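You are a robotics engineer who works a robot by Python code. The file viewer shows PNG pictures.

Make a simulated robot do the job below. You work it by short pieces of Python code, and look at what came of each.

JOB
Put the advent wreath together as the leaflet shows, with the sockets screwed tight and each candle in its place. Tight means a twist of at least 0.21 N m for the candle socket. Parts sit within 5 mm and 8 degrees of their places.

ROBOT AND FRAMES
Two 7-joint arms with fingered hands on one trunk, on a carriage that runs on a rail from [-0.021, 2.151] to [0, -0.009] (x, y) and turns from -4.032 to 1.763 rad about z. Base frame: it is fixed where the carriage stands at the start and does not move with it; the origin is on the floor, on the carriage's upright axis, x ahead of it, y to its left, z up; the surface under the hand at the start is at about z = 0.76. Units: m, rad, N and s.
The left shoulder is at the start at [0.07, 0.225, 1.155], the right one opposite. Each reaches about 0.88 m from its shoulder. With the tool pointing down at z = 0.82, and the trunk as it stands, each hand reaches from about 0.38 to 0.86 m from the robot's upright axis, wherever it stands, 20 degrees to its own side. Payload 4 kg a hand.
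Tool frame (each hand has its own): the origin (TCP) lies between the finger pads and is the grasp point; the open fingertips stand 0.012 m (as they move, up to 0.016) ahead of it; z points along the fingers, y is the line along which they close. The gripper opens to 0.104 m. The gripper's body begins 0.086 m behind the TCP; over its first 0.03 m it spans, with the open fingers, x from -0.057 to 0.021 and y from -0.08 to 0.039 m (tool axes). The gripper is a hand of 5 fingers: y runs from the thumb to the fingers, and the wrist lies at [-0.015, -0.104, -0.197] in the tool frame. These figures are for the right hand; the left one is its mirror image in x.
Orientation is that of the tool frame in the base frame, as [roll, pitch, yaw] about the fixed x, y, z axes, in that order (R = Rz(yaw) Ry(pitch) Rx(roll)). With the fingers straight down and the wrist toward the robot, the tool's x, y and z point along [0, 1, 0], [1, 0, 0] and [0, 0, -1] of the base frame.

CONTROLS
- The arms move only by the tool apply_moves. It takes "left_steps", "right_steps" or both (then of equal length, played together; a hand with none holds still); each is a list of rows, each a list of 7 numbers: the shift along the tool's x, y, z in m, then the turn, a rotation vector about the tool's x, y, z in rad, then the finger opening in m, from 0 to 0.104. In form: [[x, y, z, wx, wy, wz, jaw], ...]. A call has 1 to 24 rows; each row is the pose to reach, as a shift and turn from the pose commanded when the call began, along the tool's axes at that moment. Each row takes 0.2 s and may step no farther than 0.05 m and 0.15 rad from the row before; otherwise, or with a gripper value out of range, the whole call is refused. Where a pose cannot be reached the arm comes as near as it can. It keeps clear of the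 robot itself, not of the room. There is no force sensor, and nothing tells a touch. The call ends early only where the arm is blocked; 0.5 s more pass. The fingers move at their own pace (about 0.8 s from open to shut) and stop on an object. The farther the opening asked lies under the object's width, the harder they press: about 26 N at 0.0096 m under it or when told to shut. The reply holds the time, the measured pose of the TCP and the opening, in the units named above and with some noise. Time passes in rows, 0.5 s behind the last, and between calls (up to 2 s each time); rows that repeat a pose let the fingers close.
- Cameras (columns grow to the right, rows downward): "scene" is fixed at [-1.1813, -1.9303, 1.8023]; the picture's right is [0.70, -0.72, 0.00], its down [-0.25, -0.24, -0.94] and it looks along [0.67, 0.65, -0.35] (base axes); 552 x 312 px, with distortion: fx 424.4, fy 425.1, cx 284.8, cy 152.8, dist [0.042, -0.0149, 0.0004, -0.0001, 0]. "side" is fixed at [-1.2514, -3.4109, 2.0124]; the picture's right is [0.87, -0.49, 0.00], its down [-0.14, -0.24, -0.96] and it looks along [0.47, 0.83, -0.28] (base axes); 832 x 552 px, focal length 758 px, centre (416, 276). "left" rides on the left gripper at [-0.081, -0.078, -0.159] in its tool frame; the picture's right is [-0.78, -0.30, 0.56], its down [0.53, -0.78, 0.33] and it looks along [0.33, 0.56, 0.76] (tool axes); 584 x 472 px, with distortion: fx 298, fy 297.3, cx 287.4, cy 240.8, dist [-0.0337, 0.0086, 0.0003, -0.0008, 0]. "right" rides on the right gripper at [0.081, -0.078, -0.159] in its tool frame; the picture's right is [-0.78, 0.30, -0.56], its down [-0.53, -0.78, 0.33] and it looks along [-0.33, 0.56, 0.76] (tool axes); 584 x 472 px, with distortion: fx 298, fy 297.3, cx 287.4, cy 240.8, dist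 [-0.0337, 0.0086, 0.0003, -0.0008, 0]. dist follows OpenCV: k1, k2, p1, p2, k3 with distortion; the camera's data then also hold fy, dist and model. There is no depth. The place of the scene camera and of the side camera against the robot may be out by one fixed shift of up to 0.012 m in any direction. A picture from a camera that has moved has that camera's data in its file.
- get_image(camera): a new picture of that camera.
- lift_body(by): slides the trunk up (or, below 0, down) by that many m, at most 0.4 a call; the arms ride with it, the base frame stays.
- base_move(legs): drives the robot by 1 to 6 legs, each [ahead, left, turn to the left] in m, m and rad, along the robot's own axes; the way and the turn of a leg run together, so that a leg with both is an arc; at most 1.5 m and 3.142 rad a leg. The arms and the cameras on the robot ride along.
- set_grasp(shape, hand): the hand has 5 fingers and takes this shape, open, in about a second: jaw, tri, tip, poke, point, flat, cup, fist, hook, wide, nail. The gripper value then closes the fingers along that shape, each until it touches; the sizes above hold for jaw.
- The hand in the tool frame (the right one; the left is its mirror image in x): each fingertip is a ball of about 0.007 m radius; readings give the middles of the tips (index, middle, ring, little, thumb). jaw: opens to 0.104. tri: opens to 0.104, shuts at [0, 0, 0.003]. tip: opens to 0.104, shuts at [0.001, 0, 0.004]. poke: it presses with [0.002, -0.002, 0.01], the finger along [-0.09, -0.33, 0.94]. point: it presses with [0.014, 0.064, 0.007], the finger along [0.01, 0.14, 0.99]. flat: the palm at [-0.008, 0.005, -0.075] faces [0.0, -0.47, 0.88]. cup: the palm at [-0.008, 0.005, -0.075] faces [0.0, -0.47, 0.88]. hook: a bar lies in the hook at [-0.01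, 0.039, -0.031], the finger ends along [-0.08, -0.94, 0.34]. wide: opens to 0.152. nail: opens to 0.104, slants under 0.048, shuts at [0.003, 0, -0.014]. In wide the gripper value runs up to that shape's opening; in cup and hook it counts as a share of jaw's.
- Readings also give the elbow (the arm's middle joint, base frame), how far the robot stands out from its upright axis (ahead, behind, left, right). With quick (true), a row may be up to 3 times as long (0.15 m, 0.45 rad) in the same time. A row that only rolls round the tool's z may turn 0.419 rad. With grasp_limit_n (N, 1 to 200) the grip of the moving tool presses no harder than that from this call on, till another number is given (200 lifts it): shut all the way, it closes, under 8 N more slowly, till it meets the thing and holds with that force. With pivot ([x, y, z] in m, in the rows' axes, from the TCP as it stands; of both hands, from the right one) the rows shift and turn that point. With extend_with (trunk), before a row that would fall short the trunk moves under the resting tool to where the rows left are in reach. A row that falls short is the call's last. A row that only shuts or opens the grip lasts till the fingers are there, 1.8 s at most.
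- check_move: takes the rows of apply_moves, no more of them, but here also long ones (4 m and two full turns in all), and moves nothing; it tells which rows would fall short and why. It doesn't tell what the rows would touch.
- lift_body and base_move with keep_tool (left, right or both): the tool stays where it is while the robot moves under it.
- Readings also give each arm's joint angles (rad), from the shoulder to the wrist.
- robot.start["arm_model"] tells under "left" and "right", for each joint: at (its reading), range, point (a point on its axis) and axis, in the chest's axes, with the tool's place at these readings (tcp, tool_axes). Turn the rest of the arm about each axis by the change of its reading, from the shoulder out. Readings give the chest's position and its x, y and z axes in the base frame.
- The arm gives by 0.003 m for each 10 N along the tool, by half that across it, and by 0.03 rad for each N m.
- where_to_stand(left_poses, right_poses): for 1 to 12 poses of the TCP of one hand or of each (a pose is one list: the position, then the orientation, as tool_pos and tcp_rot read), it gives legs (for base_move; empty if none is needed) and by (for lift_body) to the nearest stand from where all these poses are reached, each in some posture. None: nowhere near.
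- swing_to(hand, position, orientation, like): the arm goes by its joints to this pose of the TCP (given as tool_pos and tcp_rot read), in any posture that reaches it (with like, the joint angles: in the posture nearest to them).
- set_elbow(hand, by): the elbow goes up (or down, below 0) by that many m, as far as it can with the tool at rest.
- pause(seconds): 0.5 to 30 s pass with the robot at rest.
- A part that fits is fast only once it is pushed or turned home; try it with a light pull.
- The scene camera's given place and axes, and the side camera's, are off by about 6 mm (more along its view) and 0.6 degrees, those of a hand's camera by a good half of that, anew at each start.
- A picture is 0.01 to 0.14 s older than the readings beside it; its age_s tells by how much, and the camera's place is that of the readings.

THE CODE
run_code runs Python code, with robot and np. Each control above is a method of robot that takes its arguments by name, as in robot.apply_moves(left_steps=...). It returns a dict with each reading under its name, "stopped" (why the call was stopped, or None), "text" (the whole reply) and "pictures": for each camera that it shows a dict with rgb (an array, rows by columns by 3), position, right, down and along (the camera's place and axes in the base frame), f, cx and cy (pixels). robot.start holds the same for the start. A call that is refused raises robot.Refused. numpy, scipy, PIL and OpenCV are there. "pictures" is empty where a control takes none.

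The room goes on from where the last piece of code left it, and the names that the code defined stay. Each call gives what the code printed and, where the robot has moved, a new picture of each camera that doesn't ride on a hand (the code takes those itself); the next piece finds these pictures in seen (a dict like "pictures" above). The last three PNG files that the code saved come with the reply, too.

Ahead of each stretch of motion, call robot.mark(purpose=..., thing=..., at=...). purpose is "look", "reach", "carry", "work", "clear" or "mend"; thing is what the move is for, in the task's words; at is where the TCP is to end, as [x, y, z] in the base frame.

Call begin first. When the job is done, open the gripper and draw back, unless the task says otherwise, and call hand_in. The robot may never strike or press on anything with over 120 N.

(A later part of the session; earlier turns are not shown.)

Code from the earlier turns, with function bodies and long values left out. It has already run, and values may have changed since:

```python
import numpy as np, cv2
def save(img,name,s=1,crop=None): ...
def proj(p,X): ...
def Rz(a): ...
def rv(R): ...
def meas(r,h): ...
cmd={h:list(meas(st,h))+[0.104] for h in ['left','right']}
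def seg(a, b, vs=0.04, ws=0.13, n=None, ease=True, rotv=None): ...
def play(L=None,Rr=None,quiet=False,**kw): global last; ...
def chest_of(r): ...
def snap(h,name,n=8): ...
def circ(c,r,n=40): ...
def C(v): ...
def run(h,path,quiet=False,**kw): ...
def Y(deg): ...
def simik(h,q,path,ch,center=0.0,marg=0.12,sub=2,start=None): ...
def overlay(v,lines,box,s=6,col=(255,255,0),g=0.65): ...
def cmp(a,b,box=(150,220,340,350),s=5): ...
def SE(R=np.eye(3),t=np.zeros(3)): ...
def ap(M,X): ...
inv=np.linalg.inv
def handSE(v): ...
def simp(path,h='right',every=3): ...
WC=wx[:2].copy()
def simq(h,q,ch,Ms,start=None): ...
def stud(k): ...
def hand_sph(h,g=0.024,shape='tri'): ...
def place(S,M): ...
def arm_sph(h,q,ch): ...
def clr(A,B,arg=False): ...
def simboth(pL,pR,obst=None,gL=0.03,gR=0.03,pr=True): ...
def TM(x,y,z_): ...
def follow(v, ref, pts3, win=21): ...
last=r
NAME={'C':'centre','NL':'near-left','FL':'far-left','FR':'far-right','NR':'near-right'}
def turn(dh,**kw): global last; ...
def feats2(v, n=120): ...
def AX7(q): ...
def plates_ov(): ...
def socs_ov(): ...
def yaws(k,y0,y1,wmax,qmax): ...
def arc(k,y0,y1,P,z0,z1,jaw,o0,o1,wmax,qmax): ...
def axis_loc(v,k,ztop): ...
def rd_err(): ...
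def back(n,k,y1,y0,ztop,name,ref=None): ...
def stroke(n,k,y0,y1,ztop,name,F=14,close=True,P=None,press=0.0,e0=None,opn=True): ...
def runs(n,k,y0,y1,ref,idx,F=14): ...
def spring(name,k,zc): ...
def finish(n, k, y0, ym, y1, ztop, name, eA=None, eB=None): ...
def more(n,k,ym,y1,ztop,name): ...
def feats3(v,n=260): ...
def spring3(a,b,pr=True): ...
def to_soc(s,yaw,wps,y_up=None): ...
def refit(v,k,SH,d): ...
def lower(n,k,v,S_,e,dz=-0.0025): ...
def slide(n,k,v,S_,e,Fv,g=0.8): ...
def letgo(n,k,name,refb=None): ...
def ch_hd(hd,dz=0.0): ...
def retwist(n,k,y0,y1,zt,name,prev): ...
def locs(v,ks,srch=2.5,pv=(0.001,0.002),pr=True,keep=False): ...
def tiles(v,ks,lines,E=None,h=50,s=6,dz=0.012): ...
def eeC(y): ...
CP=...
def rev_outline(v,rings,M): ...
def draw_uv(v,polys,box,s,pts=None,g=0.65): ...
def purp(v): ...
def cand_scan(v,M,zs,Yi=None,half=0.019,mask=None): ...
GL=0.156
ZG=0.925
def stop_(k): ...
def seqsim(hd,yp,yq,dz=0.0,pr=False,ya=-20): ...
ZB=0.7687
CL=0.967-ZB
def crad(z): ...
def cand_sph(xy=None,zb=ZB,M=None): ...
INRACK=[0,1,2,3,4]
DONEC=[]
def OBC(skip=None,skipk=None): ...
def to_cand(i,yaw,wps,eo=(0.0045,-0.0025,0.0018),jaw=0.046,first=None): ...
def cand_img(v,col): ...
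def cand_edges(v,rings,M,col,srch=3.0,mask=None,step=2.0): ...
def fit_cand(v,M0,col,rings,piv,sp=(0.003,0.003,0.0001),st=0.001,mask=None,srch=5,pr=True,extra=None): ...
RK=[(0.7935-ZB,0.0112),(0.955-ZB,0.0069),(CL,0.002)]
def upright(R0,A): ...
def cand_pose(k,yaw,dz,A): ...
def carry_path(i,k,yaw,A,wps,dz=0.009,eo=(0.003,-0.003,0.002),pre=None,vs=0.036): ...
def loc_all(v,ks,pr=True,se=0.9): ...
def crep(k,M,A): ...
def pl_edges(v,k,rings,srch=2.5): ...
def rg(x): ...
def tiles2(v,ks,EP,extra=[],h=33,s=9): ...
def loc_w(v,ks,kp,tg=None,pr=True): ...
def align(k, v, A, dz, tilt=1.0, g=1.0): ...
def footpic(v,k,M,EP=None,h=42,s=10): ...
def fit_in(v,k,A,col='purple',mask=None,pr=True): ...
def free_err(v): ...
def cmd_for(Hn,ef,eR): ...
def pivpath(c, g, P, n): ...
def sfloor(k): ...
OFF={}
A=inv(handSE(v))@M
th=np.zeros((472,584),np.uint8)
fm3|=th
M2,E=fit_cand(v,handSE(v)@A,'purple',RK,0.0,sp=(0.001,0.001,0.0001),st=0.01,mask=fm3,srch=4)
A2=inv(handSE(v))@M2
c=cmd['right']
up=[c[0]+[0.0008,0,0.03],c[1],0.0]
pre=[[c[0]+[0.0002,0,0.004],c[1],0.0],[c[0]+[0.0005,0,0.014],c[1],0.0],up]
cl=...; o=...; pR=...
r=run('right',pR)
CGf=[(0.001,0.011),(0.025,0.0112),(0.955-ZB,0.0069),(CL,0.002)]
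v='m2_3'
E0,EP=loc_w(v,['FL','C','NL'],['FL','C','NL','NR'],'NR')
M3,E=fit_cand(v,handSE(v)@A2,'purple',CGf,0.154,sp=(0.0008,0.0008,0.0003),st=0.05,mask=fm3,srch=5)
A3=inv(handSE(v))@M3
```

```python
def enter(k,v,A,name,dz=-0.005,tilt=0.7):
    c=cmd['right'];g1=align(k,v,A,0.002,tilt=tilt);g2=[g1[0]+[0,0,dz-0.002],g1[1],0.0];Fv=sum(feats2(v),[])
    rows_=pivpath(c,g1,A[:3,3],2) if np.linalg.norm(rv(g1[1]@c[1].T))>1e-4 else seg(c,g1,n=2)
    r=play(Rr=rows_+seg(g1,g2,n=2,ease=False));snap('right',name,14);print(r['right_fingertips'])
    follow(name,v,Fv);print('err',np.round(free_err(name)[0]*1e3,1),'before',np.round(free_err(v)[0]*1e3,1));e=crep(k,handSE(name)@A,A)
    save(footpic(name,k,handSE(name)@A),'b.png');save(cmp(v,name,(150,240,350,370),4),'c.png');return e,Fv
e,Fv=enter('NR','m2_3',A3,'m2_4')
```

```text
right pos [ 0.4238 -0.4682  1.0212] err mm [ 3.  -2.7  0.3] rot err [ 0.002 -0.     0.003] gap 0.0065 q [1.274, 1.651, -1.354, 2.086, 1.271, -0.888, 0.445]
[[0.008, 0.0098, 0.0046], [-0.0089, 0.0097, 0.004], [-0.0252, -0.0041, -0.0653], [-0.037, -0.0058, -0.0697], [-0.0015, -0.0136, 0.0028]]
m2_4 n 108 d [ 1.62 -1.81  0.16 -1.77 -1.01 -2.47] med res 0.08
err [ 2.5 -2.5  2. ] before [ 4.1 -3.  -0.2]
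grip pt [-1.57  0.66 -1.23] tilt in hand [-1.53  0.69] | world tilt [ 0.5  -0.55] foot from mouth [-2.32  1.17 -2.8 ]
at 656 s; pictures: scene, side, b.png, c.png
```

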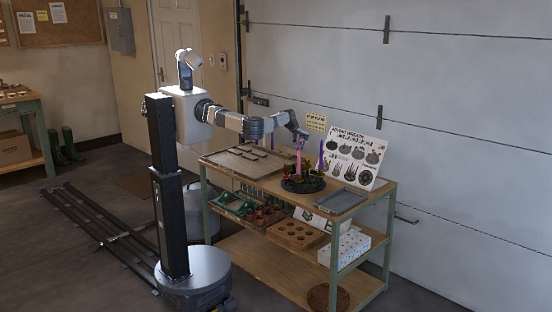

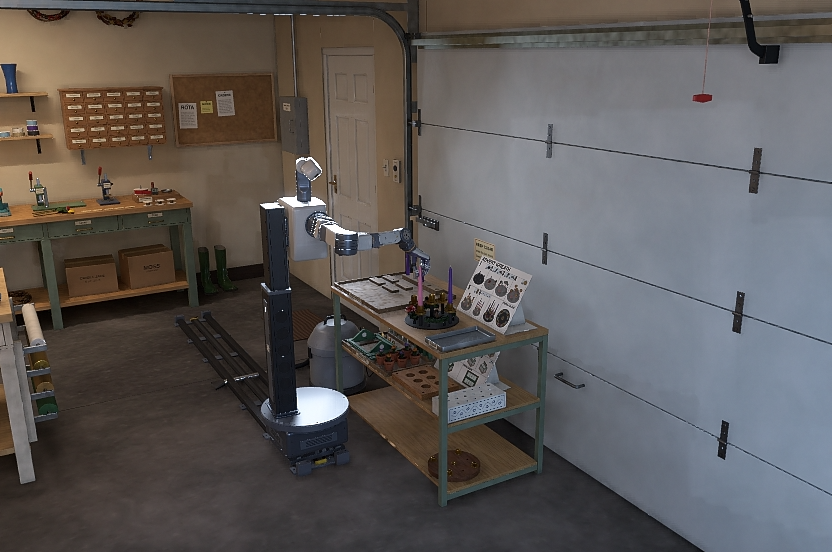

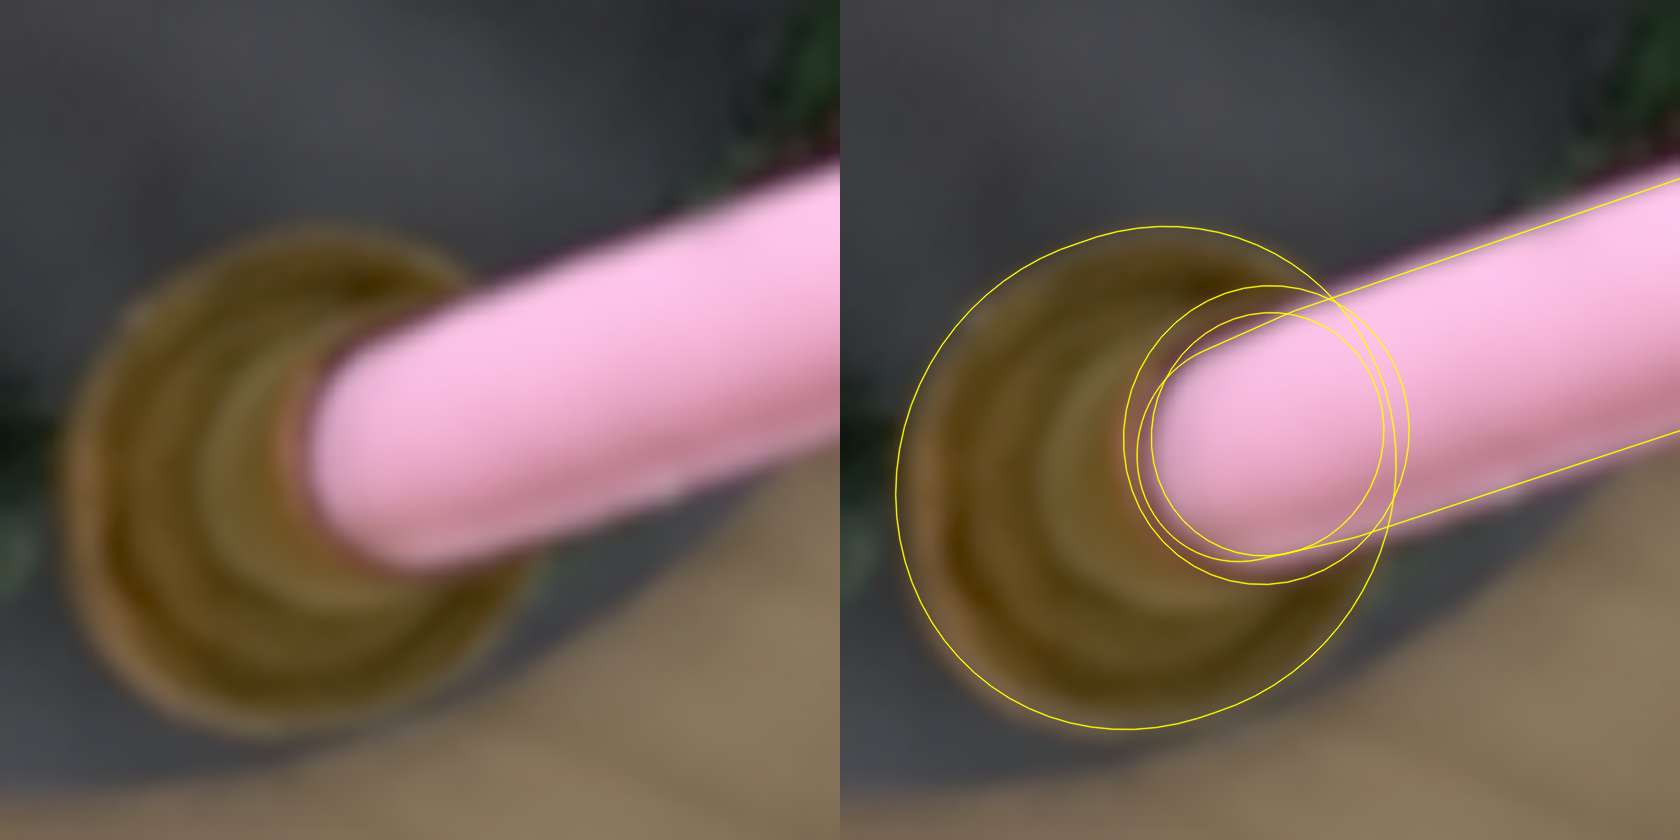

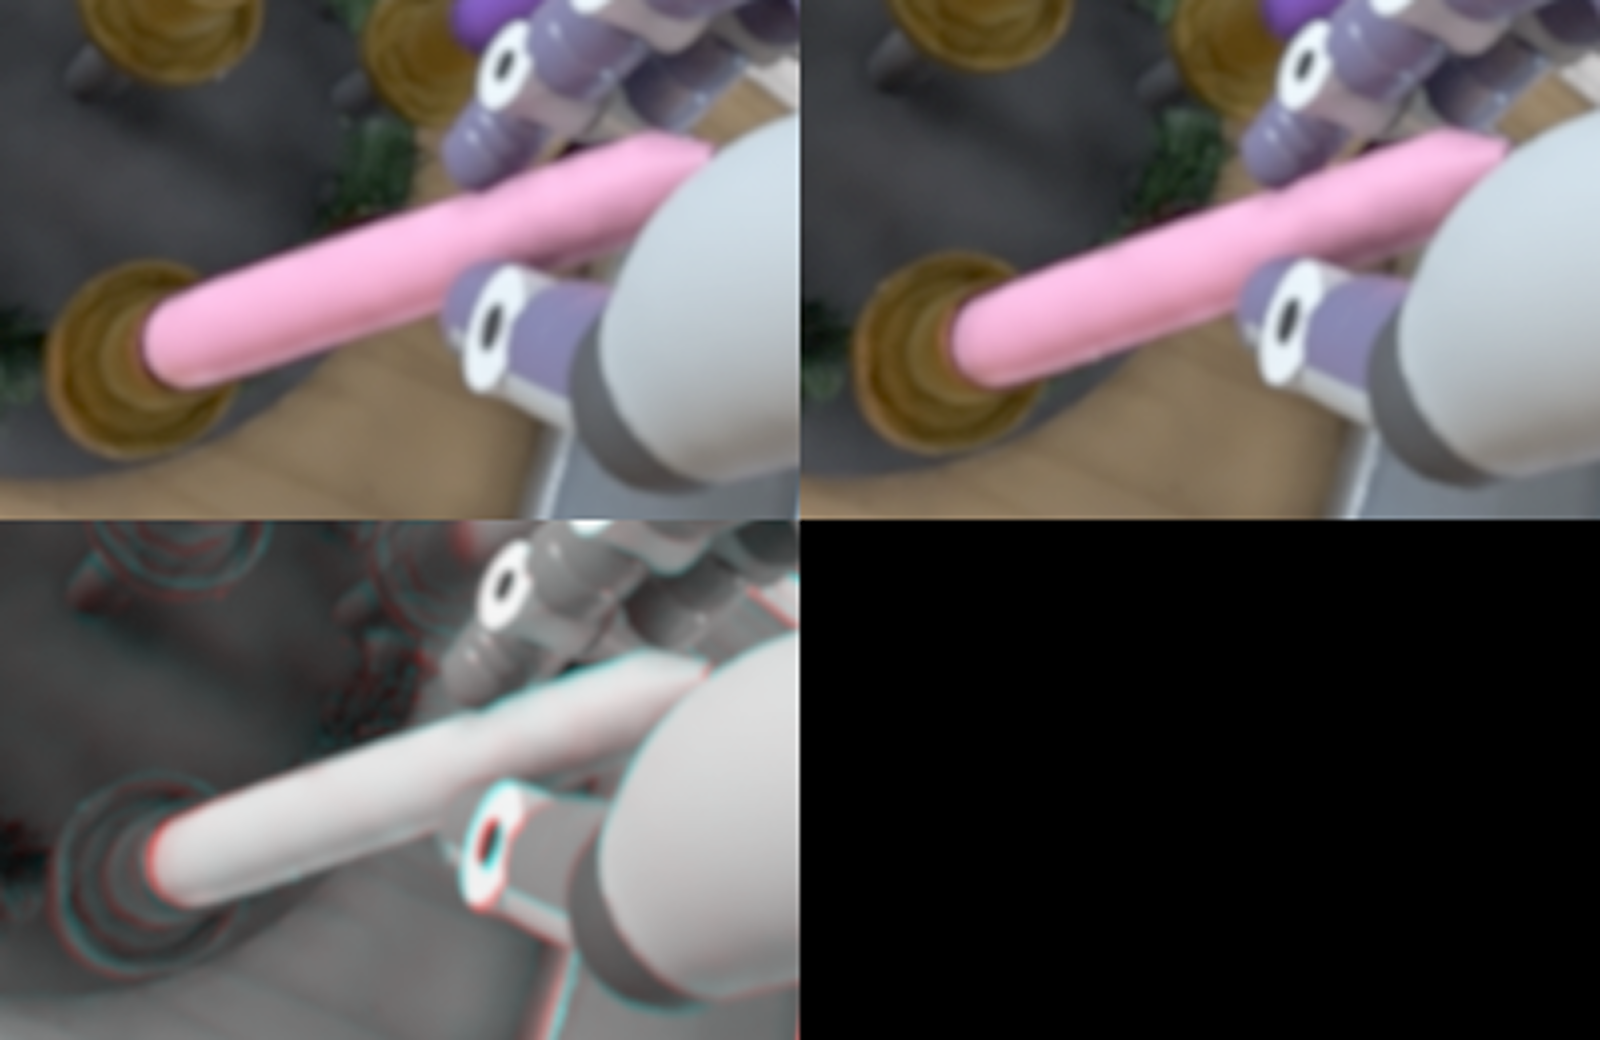

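```python
v='m2_4';E0,EP=loc_w(v,['FL','C','NL'],['FL','C','NL','NR'],'NR');print('err',np.round(free_err(v)[0]*1e3,1));e=crep('NR',handSE(v)@A3,A3);Mo=fit_in(v,'NR',A3,mask=fm3);e=crep('NR',Mo,inv(handSE(v))@Mo)
def zoom2(vs,k,h=26,s=16,g=0.65):
    out=[]
    for v in vs:
        u=proj(C(v),np.r_[stud(k)[:2],stop_(k)])[0];box=(int(u[0])-h,int(u[1])-h,int(u[0])+h,int(u[1])+h);out.append(draw_uv(v,[proj(C(v),circ([*stud(k)[:2],stop_(k)],0.0122,48))[::2]],box,s,g=g))
    return np.hstack(out)
save(zoom2(['m2_3','m2_4'],'NR',g=1.0),'b.png')
```

```text
m2_4 dv [-0.01  0.05  0.23 -0.67 -0.32 -0.3 ] {'FL': (25, 0.11), 'C': (24, 0.3), 'NL': (25, 0.13)} plates {'FL': (34, 0.35), 'C': (48, 0.43), 'NL': (66, 0.56), 'NR': (49, 0.45)}
err [ 2.1 -2.4  0.9]
grip pt [-1.57  0.66 -1.23] tilt in hand [-1.53  0.69] | world tilt [ 0.24 -0.54] foot from mouth [-2.02  1.21 -3.92]
m2_4 across: mouth -0.85 grip -0.83 tip -0.83  tip along view (if z fixed) 19.81  hand [-2.01  1.29 21.8 ] hand across -0.55 cmd [-4.1  3.7 20.9] tip px [327.52 279.69]
grip pt [-0.93  0.49 -0.78] tilt in hand [-1.74  1.18] | world tilt [ 0.74 -0.75] foot from mouth [-3.52  2.42 -4.37]
at 656 s; pictures: b.png
```

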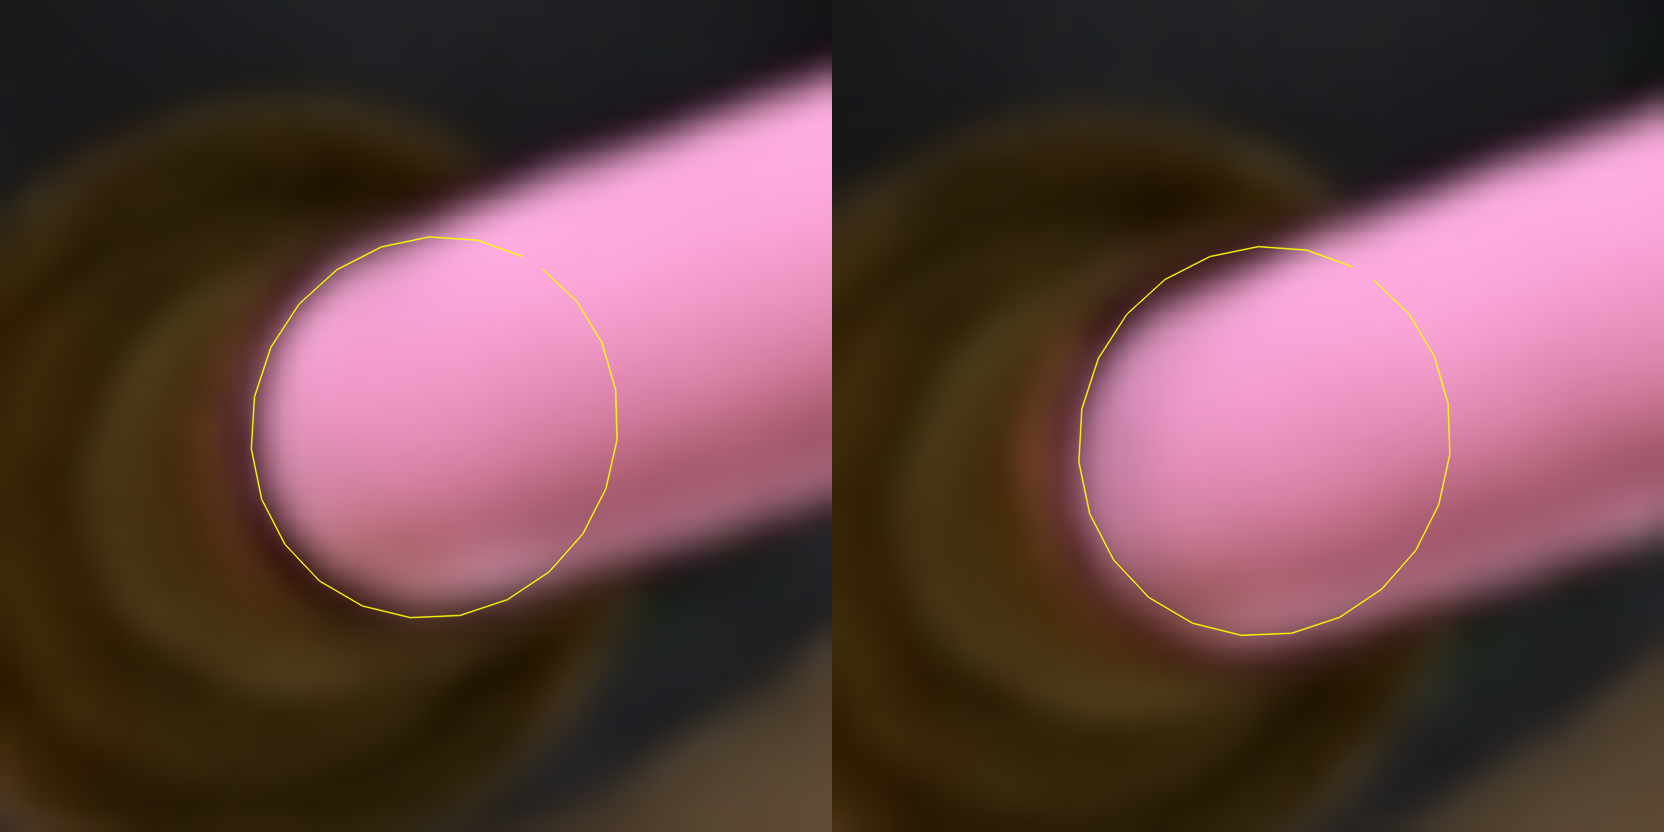

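```python
def seat(k,v,ref,Fv,A,name,col,mask,press=0.0035):
    M=handSE(v)@A;gp=ap(M,np.array([0,0,0.154]));d=stud(k)[:2]-gp[:2];dep=M[2,3]-sfloor(k);c=cmd['right']
    robot.mark(purpose='work',thing='press the %s candle home in the %s socket'%(col,NAME[k]),at=np.r_[stud(k)[:2],sfloor(k)+0.155].round(3).tolist())
    g1=[c[0]+np.r_[d*0.8,-0.004],c[1],0.0];g2=[c[0]+np.r_[d,-dep+0.001],c[1],0.0];g3=[c[0]+np.r_[d,-dep-press],c[1],0.0]
    r=play(Rr=[g1]+seg(g1,g2,n=3,ease=False)+seg(g2,g3,n=2,ease=False));snap('right',name,14);print(r['right_fingertips'])
    follow(name,ref,Fv);print('err',np.round(free_err(name)[0]*1e3,1));e=crep(k,handSE(name)@A,A)
    save(cmp(v,name,(150,240,350,370),4),'c.png');return e
Fv=sum(feats2('m2_4'),[]);e=seat('NR','m2_4','m2_4',Fv,A3,'m2_5','pink',fm3);fit_in('m2_5','NR',A3,mask=fm3)
```

```text
right pos [ 0.4247 -0.4681  1.0003] err mm [ 2.6 -2.8  3.5] rot err [-0.001 -0.006  0.001] gap 0.0066 q [1.236, 1.641, -1.386, 2.075, 1.213, -0.824, 0.478]
[[0.008, 0.0098, 0.0046], [-0.0089, 0.0097, 0.004], [-0.0252, -0.0041, -0.0653], [-0.037, -0.0058, -0.0697], [-0.0015, -0.0136, 0.0028]]
m2_5 n 106 d [-0.07  1.04 -1.68 -2.23 -1.44 -2.21] med res 0.11
err [ 2.7 -2.4  5. ]
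grip pt [-1.57  0.66 -1.23] tilt in hand [-1.53  0.69] | world tilt [-0.05 -0.47] foot from mouth [  0.84   1.26 -23.95]
m2_5 across: mouth -0.18 grip 0.88 tip 1.22  tip along view (if z fixed) 1.76  hand [0.05 1.52 1.77] hand across 1.09 cmd [-2.7  4.  -3.2] tip px [328.59 278.22]
at 658 s; pictures: scene, side, c.png
```

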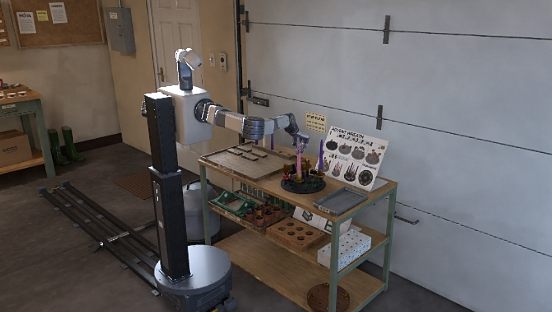

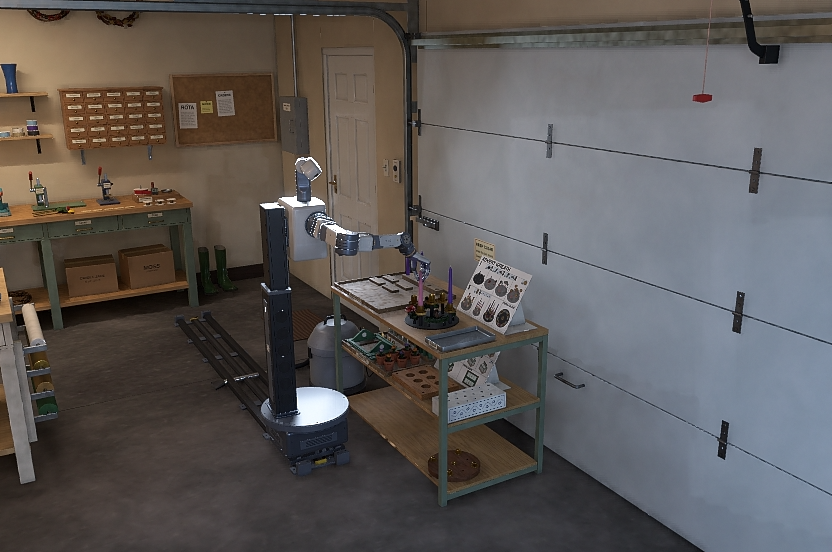

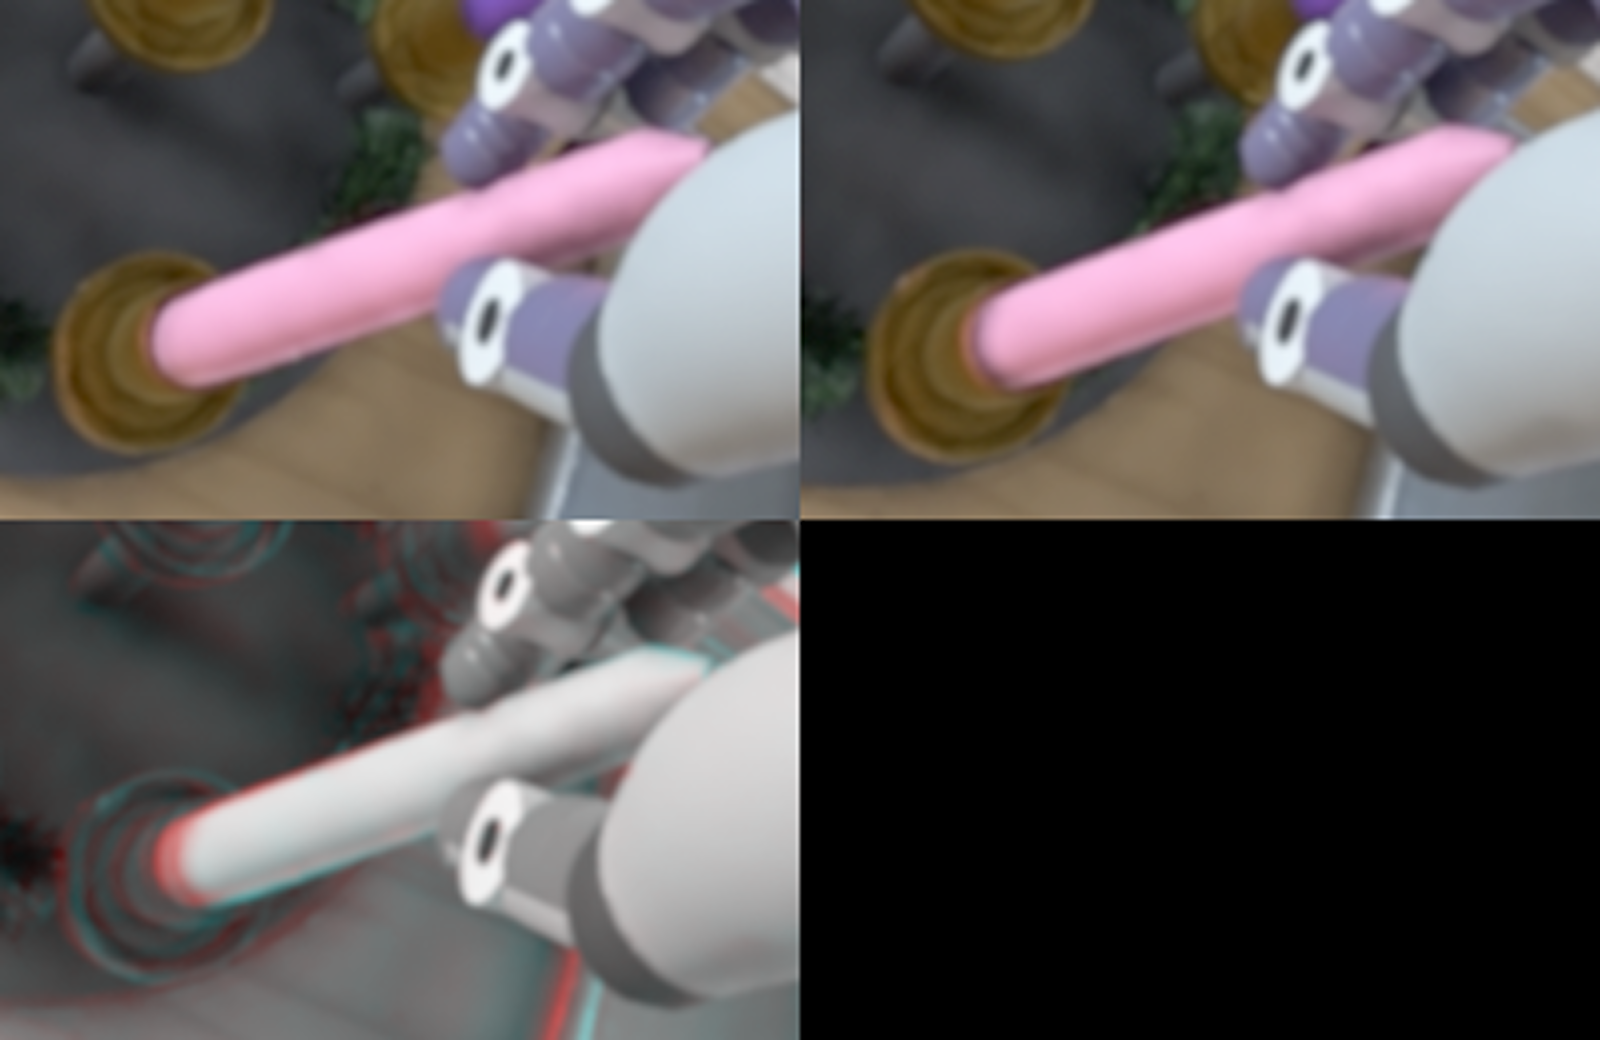

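```python
DONEC.append('NR')
c=cmd['right'];ch0=chest_of(last);q0=np.array(last['right_joint angles']);h0=last['robot x, y, heading'][2];print(h0,ch0[0])
E_,mg,dq,qs,els=simq('right',q0,ch0,[SE(c[1],c[0]+[0.01,0.01,0.085])]);qA=qs[-1]
def seq2(hd,yp,yq,pr=True):
    q=qA;ch=ch_hd(hd);out=[]
    for j,(i,k) in enumerate(((2,'NL'),(3,'C'),(4,'FL'))):
        s=stud(k)[:2];zt_=stop_(k)
        Ms=[SE(Y(yp[j]),np.r_[CP[i]+[0.02,-0.05],0.97]),SE(Y(yp[j]),np.r_[CP[i],ZG]),SE(Y(yp[j]),np.r_[CP[i],ZG+0.05]),SE(Y(yq[j]),np.r_[s,zt_+GL+0.03]),SE(Y(yq[j]),np.r_[s,zt_+GL-0.025]),SE(Y(yq[j]),np.r_[s,zt_+GL+0.055])]
        E,mg,dq,qs,els=simq('right',q,ch,Ms)
        if len(qs)<len(Ms): print('  fail',k,E);return
        q=qs[-1];print('  ',k,'mg %.2f dq %.1f'%(mg,dq),'pick',np.round(qs[1],2),np.round(els[1],2),'place',np.round(qs[4],2),np.round(els[4],2))
for hd in (0.28,0.34):
    for yq in ([20,20,20],[40,35,30],[0,0,10]):
        print(hd,yq);seq2(hd,[24,27,29],yq)
```

```text
-0.094 [-0.0002  0.001   1.2371]
0.28 [20, 20, 20]
   NL mg 0.21 dq 3.5 pick [ 1.28  0.44 -1.39  1.13  0.92 -0.97  0.67] [ 0.46 -0.23  1.15] place [ 1.23  2.01 -1.48  2.29  1.32 -0.69  0.35] [ 0.1  -0.53  1.28]
   C mg 0.23 dq 4.6 pick [ 1.26  0.2  -1.31  0.9   0.88 -0.97  0.58] [ 0.45 -0.15  1.14] place [ 1.15  1.99 -1.36  1.96  1.74 -0.71 -0.13] [ 0.11 -0.53  1.29]
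   FL mg 0.28 dq 5.2 pick [ 1.3  -0.12 -1.19  0.44  0.86 -0.89  0.39] [ 0.43 -0.05  1.16] place [ 0.92  1.68 -1.09  1.78  1.56 -0.74  0.07] [ 0.21 -0.53  1.26]
0.28 [40, 35, 30]
   NL mg 0.33 dq 3.6 pick [ 1.28  0.44 -1.39  1.13  0.92 -0.97  0.67] [ 0.46 -0.23  1.15] place [ 1.24  1.98 -1.47  2.17  1.77 -0.7  -0.34] [ 0.11 -0.53  1.28]
   C mg 0.33 dq 4.7 pick [ 1.26  0.2  -1.3   0.9   0.88 -0.97  0.58] [ 0.45 -0.15  1.14] place [ 1.16  1.95 -1.36  1.85  2.02 -0.8  -0.59] [ 0.13 -0.53  1.28]
   FL mg 0.28 dq 5.2 pick [ 1.3  -0.12 -1.19  0.44  0.85 -0.89  0.39] [ 0.42 -0.05  1.16] place [ 0.89  1.67 -1.07  1.71  1.77 -0.76 -0.26] [ 0.22 -0.52  1.25]
0.28 [0, 0, 10]
   NL mg 0.11 dq 3.6 pick [ 1.28  0.44 -1.39  1.13  0.92 -0.97  0.67] [ 0.46 -0.23  1.15] place [ 1.24  1.97 -1.48  2.39  0.97 -0.89  0.96] [ 0.11 -0.53  1.28]
   C mg 0.15 dq 4.5 pick [ 1.27  0.21 -1.33  0.9   0.89 -0.96  0.59] [ 0.45 -0.15  1.14] place [ 1.18  1.99 -1.36  2.08  1.31 -0.77  0.54] [ 0.11 -0.53  1.29]
   FL mg 0.28 dq 5.0 pick [ 1.31 -0.12 -1.23  0.44  0.89 -0.88  0.4 ] [ 0.43 -0.05  1.16] place [ 1.    1.68 -1.17  1.84  1.35 -0.79  0.39] [ 0.21 -0.53  1.25]
0.34 [20, 20, 20]
   NL mg 0.20 dq 3.5 pick [ 1.26  0.54 -1.38  1.21  0.91 -0.98  0.72] [ 0.47 -0.24  1.15] place [ 1.23  2.11 -1.51  2.31  1.35 -0.65  0.31] [ 0.1  -0.52  1.29]
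   C mg 0.21 dq 4.7 pick [ 1.23  0.31 -1.26  1.    0.84 -1.01  0.62] [ 0.46 -0.16  1.13] place [ 1.13  2.08 -1.39  1.97  1.81 -0.66 -0.19] [ 0.12 -0.52  1.3 ]
   FL mg 0.42 dq 5.1 pick [ 1.24  0.02 -1.12  0.64  0.75 -0.97  0.47] [ 0.44 -0.07  1.14] place [ 0.77  1.81 -1.04  1.8   1.66 -0.63  0.03] [ 0.22 -0.52  1.29]
0.34 [40, 35, 30]
   NL mg 0.31 dq 3.5 pick [ 1.26  0.54 -1.38  1.21  0.91 -0.98  0.72] [ 0.47 -0.24  1.15] place [ 1.26  2.08 -1.52  2.18  1.81 -0.69 -0.39] [ 0.11 -0.52  1.28]
   C mg 0.31 dq 4.8 pick [ 1.23  0.31 -1.26  1.    0.84 -1.01  0.62] [ 0.46 -0.16  1.13] place [ 1.17  2.04 -1.4   1.86  2.07 -0.78 -0.65] [ 0.13 -0.52  1.29]
   FL mg 0.42 dq 5.2 pick [ 1.24  0.02 -1.12  0.64  0.75 -0.97  0.47] [ 0.44 -0.07  1.14] place [ 0.77  1.79 -1.04  1.73  1.89 -0.67 -0.33] [ 0.22 -0.51  1.29]
0.34 [0, 0, 10]
   NL mg 0.10 dq 3.5 pick [ 1.26  0.54 -1.38  1.21  0.91 -0.98  0.72] [ 0.47 -0.24  1.15] place [ 1.25  2.08 -1.52  2.41  0.98 -0.84  0.94] [ 0.11 -0.52  1.29]
   C mg 0.13 dq 4.5 pick [ 1.25  0.31 -1.29  1.    0.86 -1.    0.63] [ 0.47 -0.16  1.14] place [ 1.14  2.09 -1.39  2.09  1.35 -0.71  0.52] [ 0.11 -0.52  1.3 ]
   FL mg 0.37 dq 4.9 pick [ 1.26  0.03 -1.18  0.64  0.8  -0.95  0.49] [ 0.45 -0.07  1.14] place [ 0.88  1.8  -1.13  1.86  1.4  -0.69  0.39] [ 0.22 -0.52  1.28]
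at 658 s; pictures: none, as the robot has not moved
```

```python
c=cmd['right'];robot.mark(purpose='clear',thing='pink candle in the near-right socket',at=[0.428,-0.465,1.085])
o_=[c[0],c[1],0.05];up=[c[0]+[0.004,0.006,0.088],Y(0),0.05];mid=[c[0]+[0.0,0.0,0.05],c[1],0.05]
pR=[o_]+[[c[0]+[0,0,0.018],c[1],0.05],mid,[c[0]+[0.002,0.003,0.076],c[1],0.05],up]
o=simboth(None,pR,OBC());print(np.round(o[:,2],3))
# sweep of both arms during the turn
qR=simik('right',last['right_joint angles'],pR,chest_of(last),sub=1,start=c)[-1][0];ob=OBC()
SR=np.vstack([place(hand_sph('right',0.032),SE(up[1],up[0])),arm_sph('right',qR,chest_of(last))]);SL=np.vstack([place(hand_sph('left',0.035),SE(cmd['left'][1],cmd['left'][0])),arm_sph('left',np.array(last['left_joint angles']),chest_of(last))])
print([(round(clr(place(SR,SE(Rz(a),np.zeros(3))),ob),3),round(clr(place(SL,SE(Rz(a),np.zeros(3))),ob),3)) for a in np.linspace(0,0.46,8)])
r=play(Rr=pR);snap('right','m2_6',10)
save(draw_uv('m2_6',[rev_outline('m2_6',CGf[1:],TM(*stud(k_)[:2],sfloor(k_))) for k_ in DONEC]+[proj(C('m2_6'),L) for L in socs_ov()],(40,130,400,400),4),'a.png')
```

```text
rows 5 arm-arm 0.340 (row 0) obst L 0.128 R 0.006 (row 0) ik err [0.     0.0001] marg [0.48 0.42] 
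 qL [-0.21  1.2  -0.18  2.03 -0.18 -0.35 -0.04] qR [ 1.36  1.63 -1.23  2.08  1.4  -1.08  0.41] elbows [0.11 0.53 1.11] [ 0.02 -0.57  1.24]
[0.006 0.011 0.018 0.027 0.034]
[(np.float64(0.034), np.float64(0.128)), (np.float64(0.037), np.float64(0.132)), (np.float64(0.067), np.float64(0.14)), (np.float64(0.103), np.float64(0.152)), (np.float64(0.141), np.float64(0.169)), (np.float64(0.179), np.float64(0.189)), (np.float64(0.18), np.float64(0.212)), (np.float64(0.176), np.float64(0.236))]
right pos [ 0.428  -0.4599  1.0855] err mm [ 1.9 -0.6  0.7] rot err [-0.004 -0.002  0.002] gap 0.05 q [1.34, 1.618, -1.204, 2.072, 1.396, -1.084, 0.412]
at 660 s; pictures: scene, side, a.png
```

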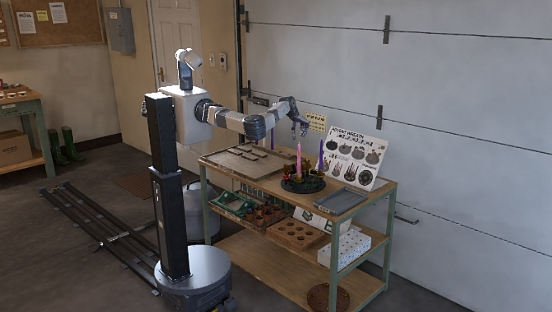

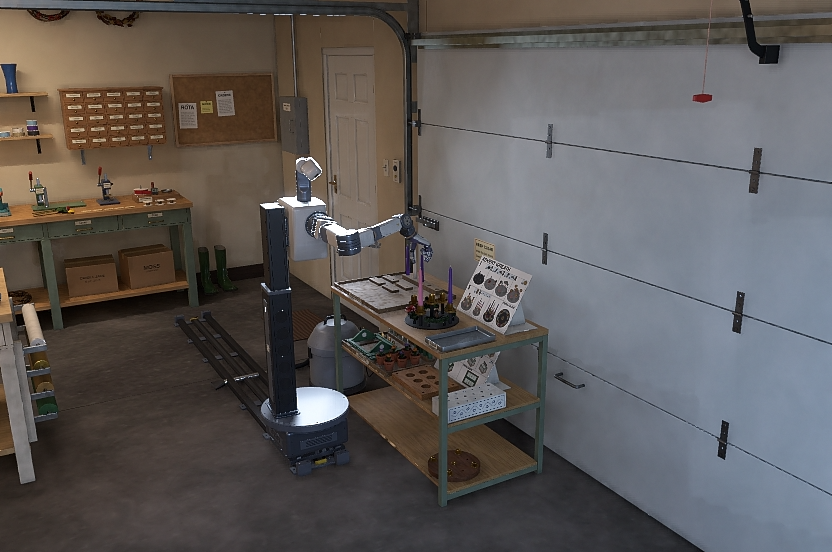

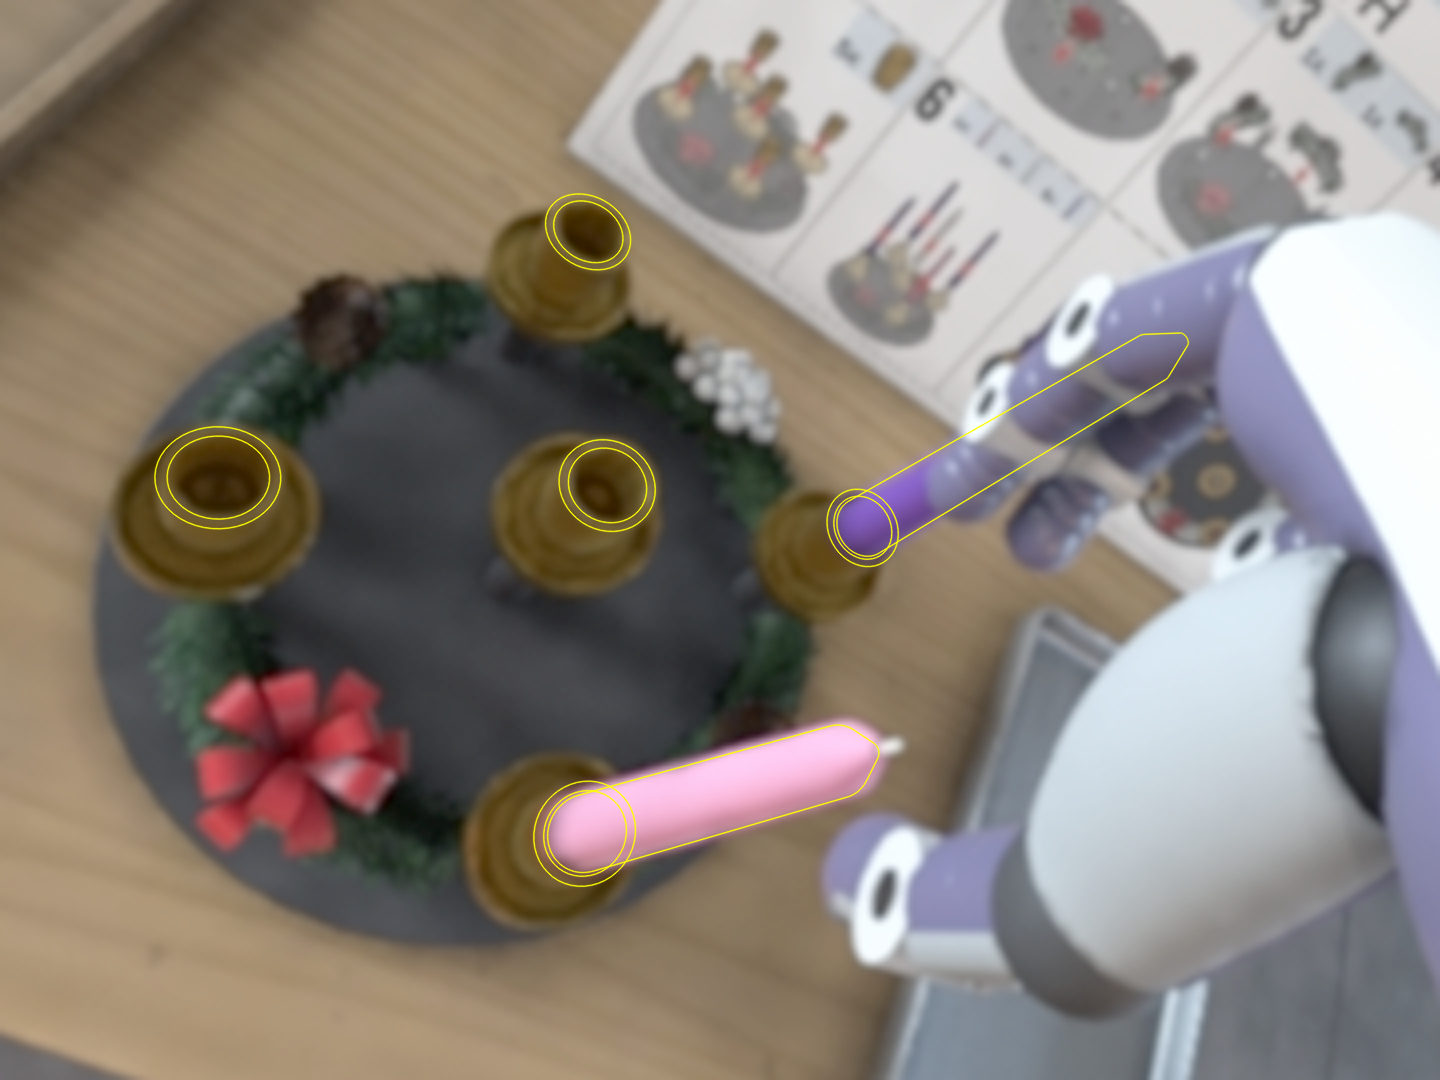

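```python
robot.mark(purpose='reach',thing='second purple candle',at=[0.744,0.073,0.925])
r=turn(0.445)
for i in (2,3):
    M,E=fit_cand('m2_1',TM(*CP[i],ZB),'purple' if i==2 else 'white',RK,0.156);OFF[i]=M[:2,3]-CP[i]
c=cmd['right'];print(c[0],np.degrees(np.arctan2(c[1][1,1],c[1][0,1])),meas(last,'right')[0]-c[0])
pR=to_cand(2,24,[[[0.69,-0.08,1.02],Y(24),0.05]],jaw=0.05,eo=(0.002,-0.003,0.003))
o=simboth(None,pR,OBC());print(np.round(o[:,2],3));_=simp(pR,every=5)
```

```text
[-0.0001  0.0008 -0.094 ] [0.0014 0.0044 0.358 ] None
left pos [0.3772 0.5709 0.9659] err mm [-1.8 -6.6  2. ] rot err [0.002 0.001 0.003] gap 0.056 q [-0.209, 1.204, -0.18, 2.04, -0.175, -0.36, -0.045]
right pos [ 0.5866 -0.2264  1.0852] err mm [ 0.8 -3.1  0.4] rot err [-0.002 -0.004  0.002] gap 0.05 q [1.34, 1.618, -1.204, 2.072, 1.395, -1.084, 0.412]
m2_1 cand d [ 2.1   0.12 -0.01] tilt [ 0.02 -0.02] bias px 0.24 n 151 med 0.11
m2_1 cand d [2.88 0.09 0.02] tilt [0.03 0.04] bias px 0.52 n 207 med 0.14
[ 0.5858 -0.2233  1.0848] 25.897692339913206 [ 0.0008 -0.0031  0.0004]
rows 11 arm-arm 0.340 (row 0) obst L 0.235 R 0.009 (row 10) ik err [0.0001 0.    ] marg [0.5  0.45] 
 qL [-0.19  1.2  -0.19  2.01 -0.17 -0.33 -0.05] qR [ 1.24  0.56 -1.36  1.23  0.89 -0.99  0.73] elbows [-0.13  0.53  1.11] [ 0.47 -0.24  1.15]
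[0.169 0.153 0.127 0.111 0.106 0.104 0.07  0.043 0.025 0.016 0.009]
0 [ 1.33  1.57 -1.21  2.06  1.36 -1.09  0.46] [ 0.28 -0.5   1.24] 0.0000 m 0.45
5 [ 1.3   0.98 -1.29  1.64  1.05 -1.1   0.66] [ 0.43 -0.37  1.19] 0.0000 m 0.87
10 [ 1.24  0.56 -1.36  1.23  0.89 -0.99  0.73] [ 0.47 -0.24  1.15] 0.0000 m 0.96
at 662 s; pictures: scene, side
```

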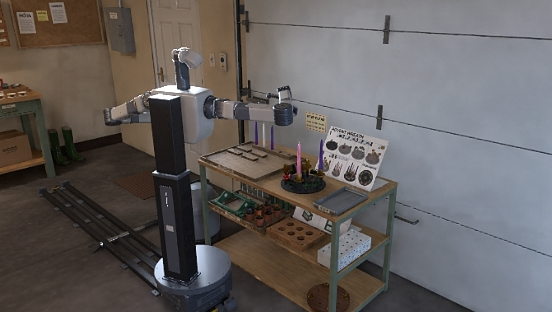

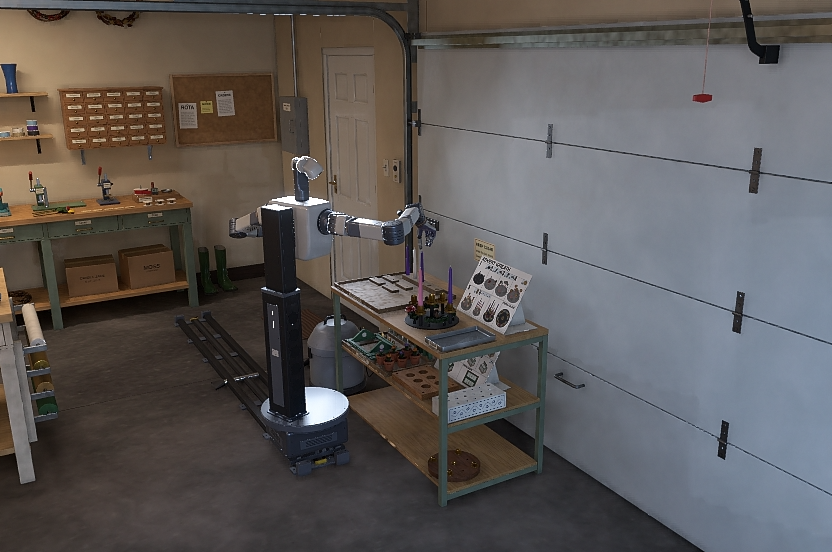

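```python
pR=to_cand(2,24,[[[0.69,-0.08,1.02],Y(24),0.05]],jaw=0.048,eo=(0.0025,-0.005,0.0025))
r=run('right',pR);v='m3_1';snap('right',v,12);print(r['right_fingertips'])
M,E=fit_cand(v,TM(*CP[2],ZB),'purple',RK,0.156,srch=7);A=inv(handSE(v))@M;print('axis in hand',np.round(ap(A,np.array([0,0,0.154]))*1e3,2))
save(overlay(v,[],(0,0,584,472),2),'a.png');save(draw_uv(v,[rev_outline(v,RK,M)],(180,220,380,380),7,E),'b.png')
```

```text
right pos [0.7415 0.0733 0.9215] err mm [-0.4 -4.6 -1. ] rot err [-0.    -0.004  0.001] gap 0.0481 q [1.227, 0.569, -1.347, 1.244, 0.871, -0.99, 0.728]
[[0.0089, 0.0305, 0.0043], [-0.0074, 0.0312, 0.0035], [-0.0252, -0.007, -0.0553], [-0.0367, -0.0079, -0.0619], [0.0003, -0.0318, 0.0028]]
m3_1 cand d [ 0.91  0.35 -0.02] tilt [-0.29 -0.65] bias px 0.07 n 151 med 0.19
axis in hand [-0.67  1.84 -1.63]
at 665 s; pictures: scene, side, a.png, b.png
```

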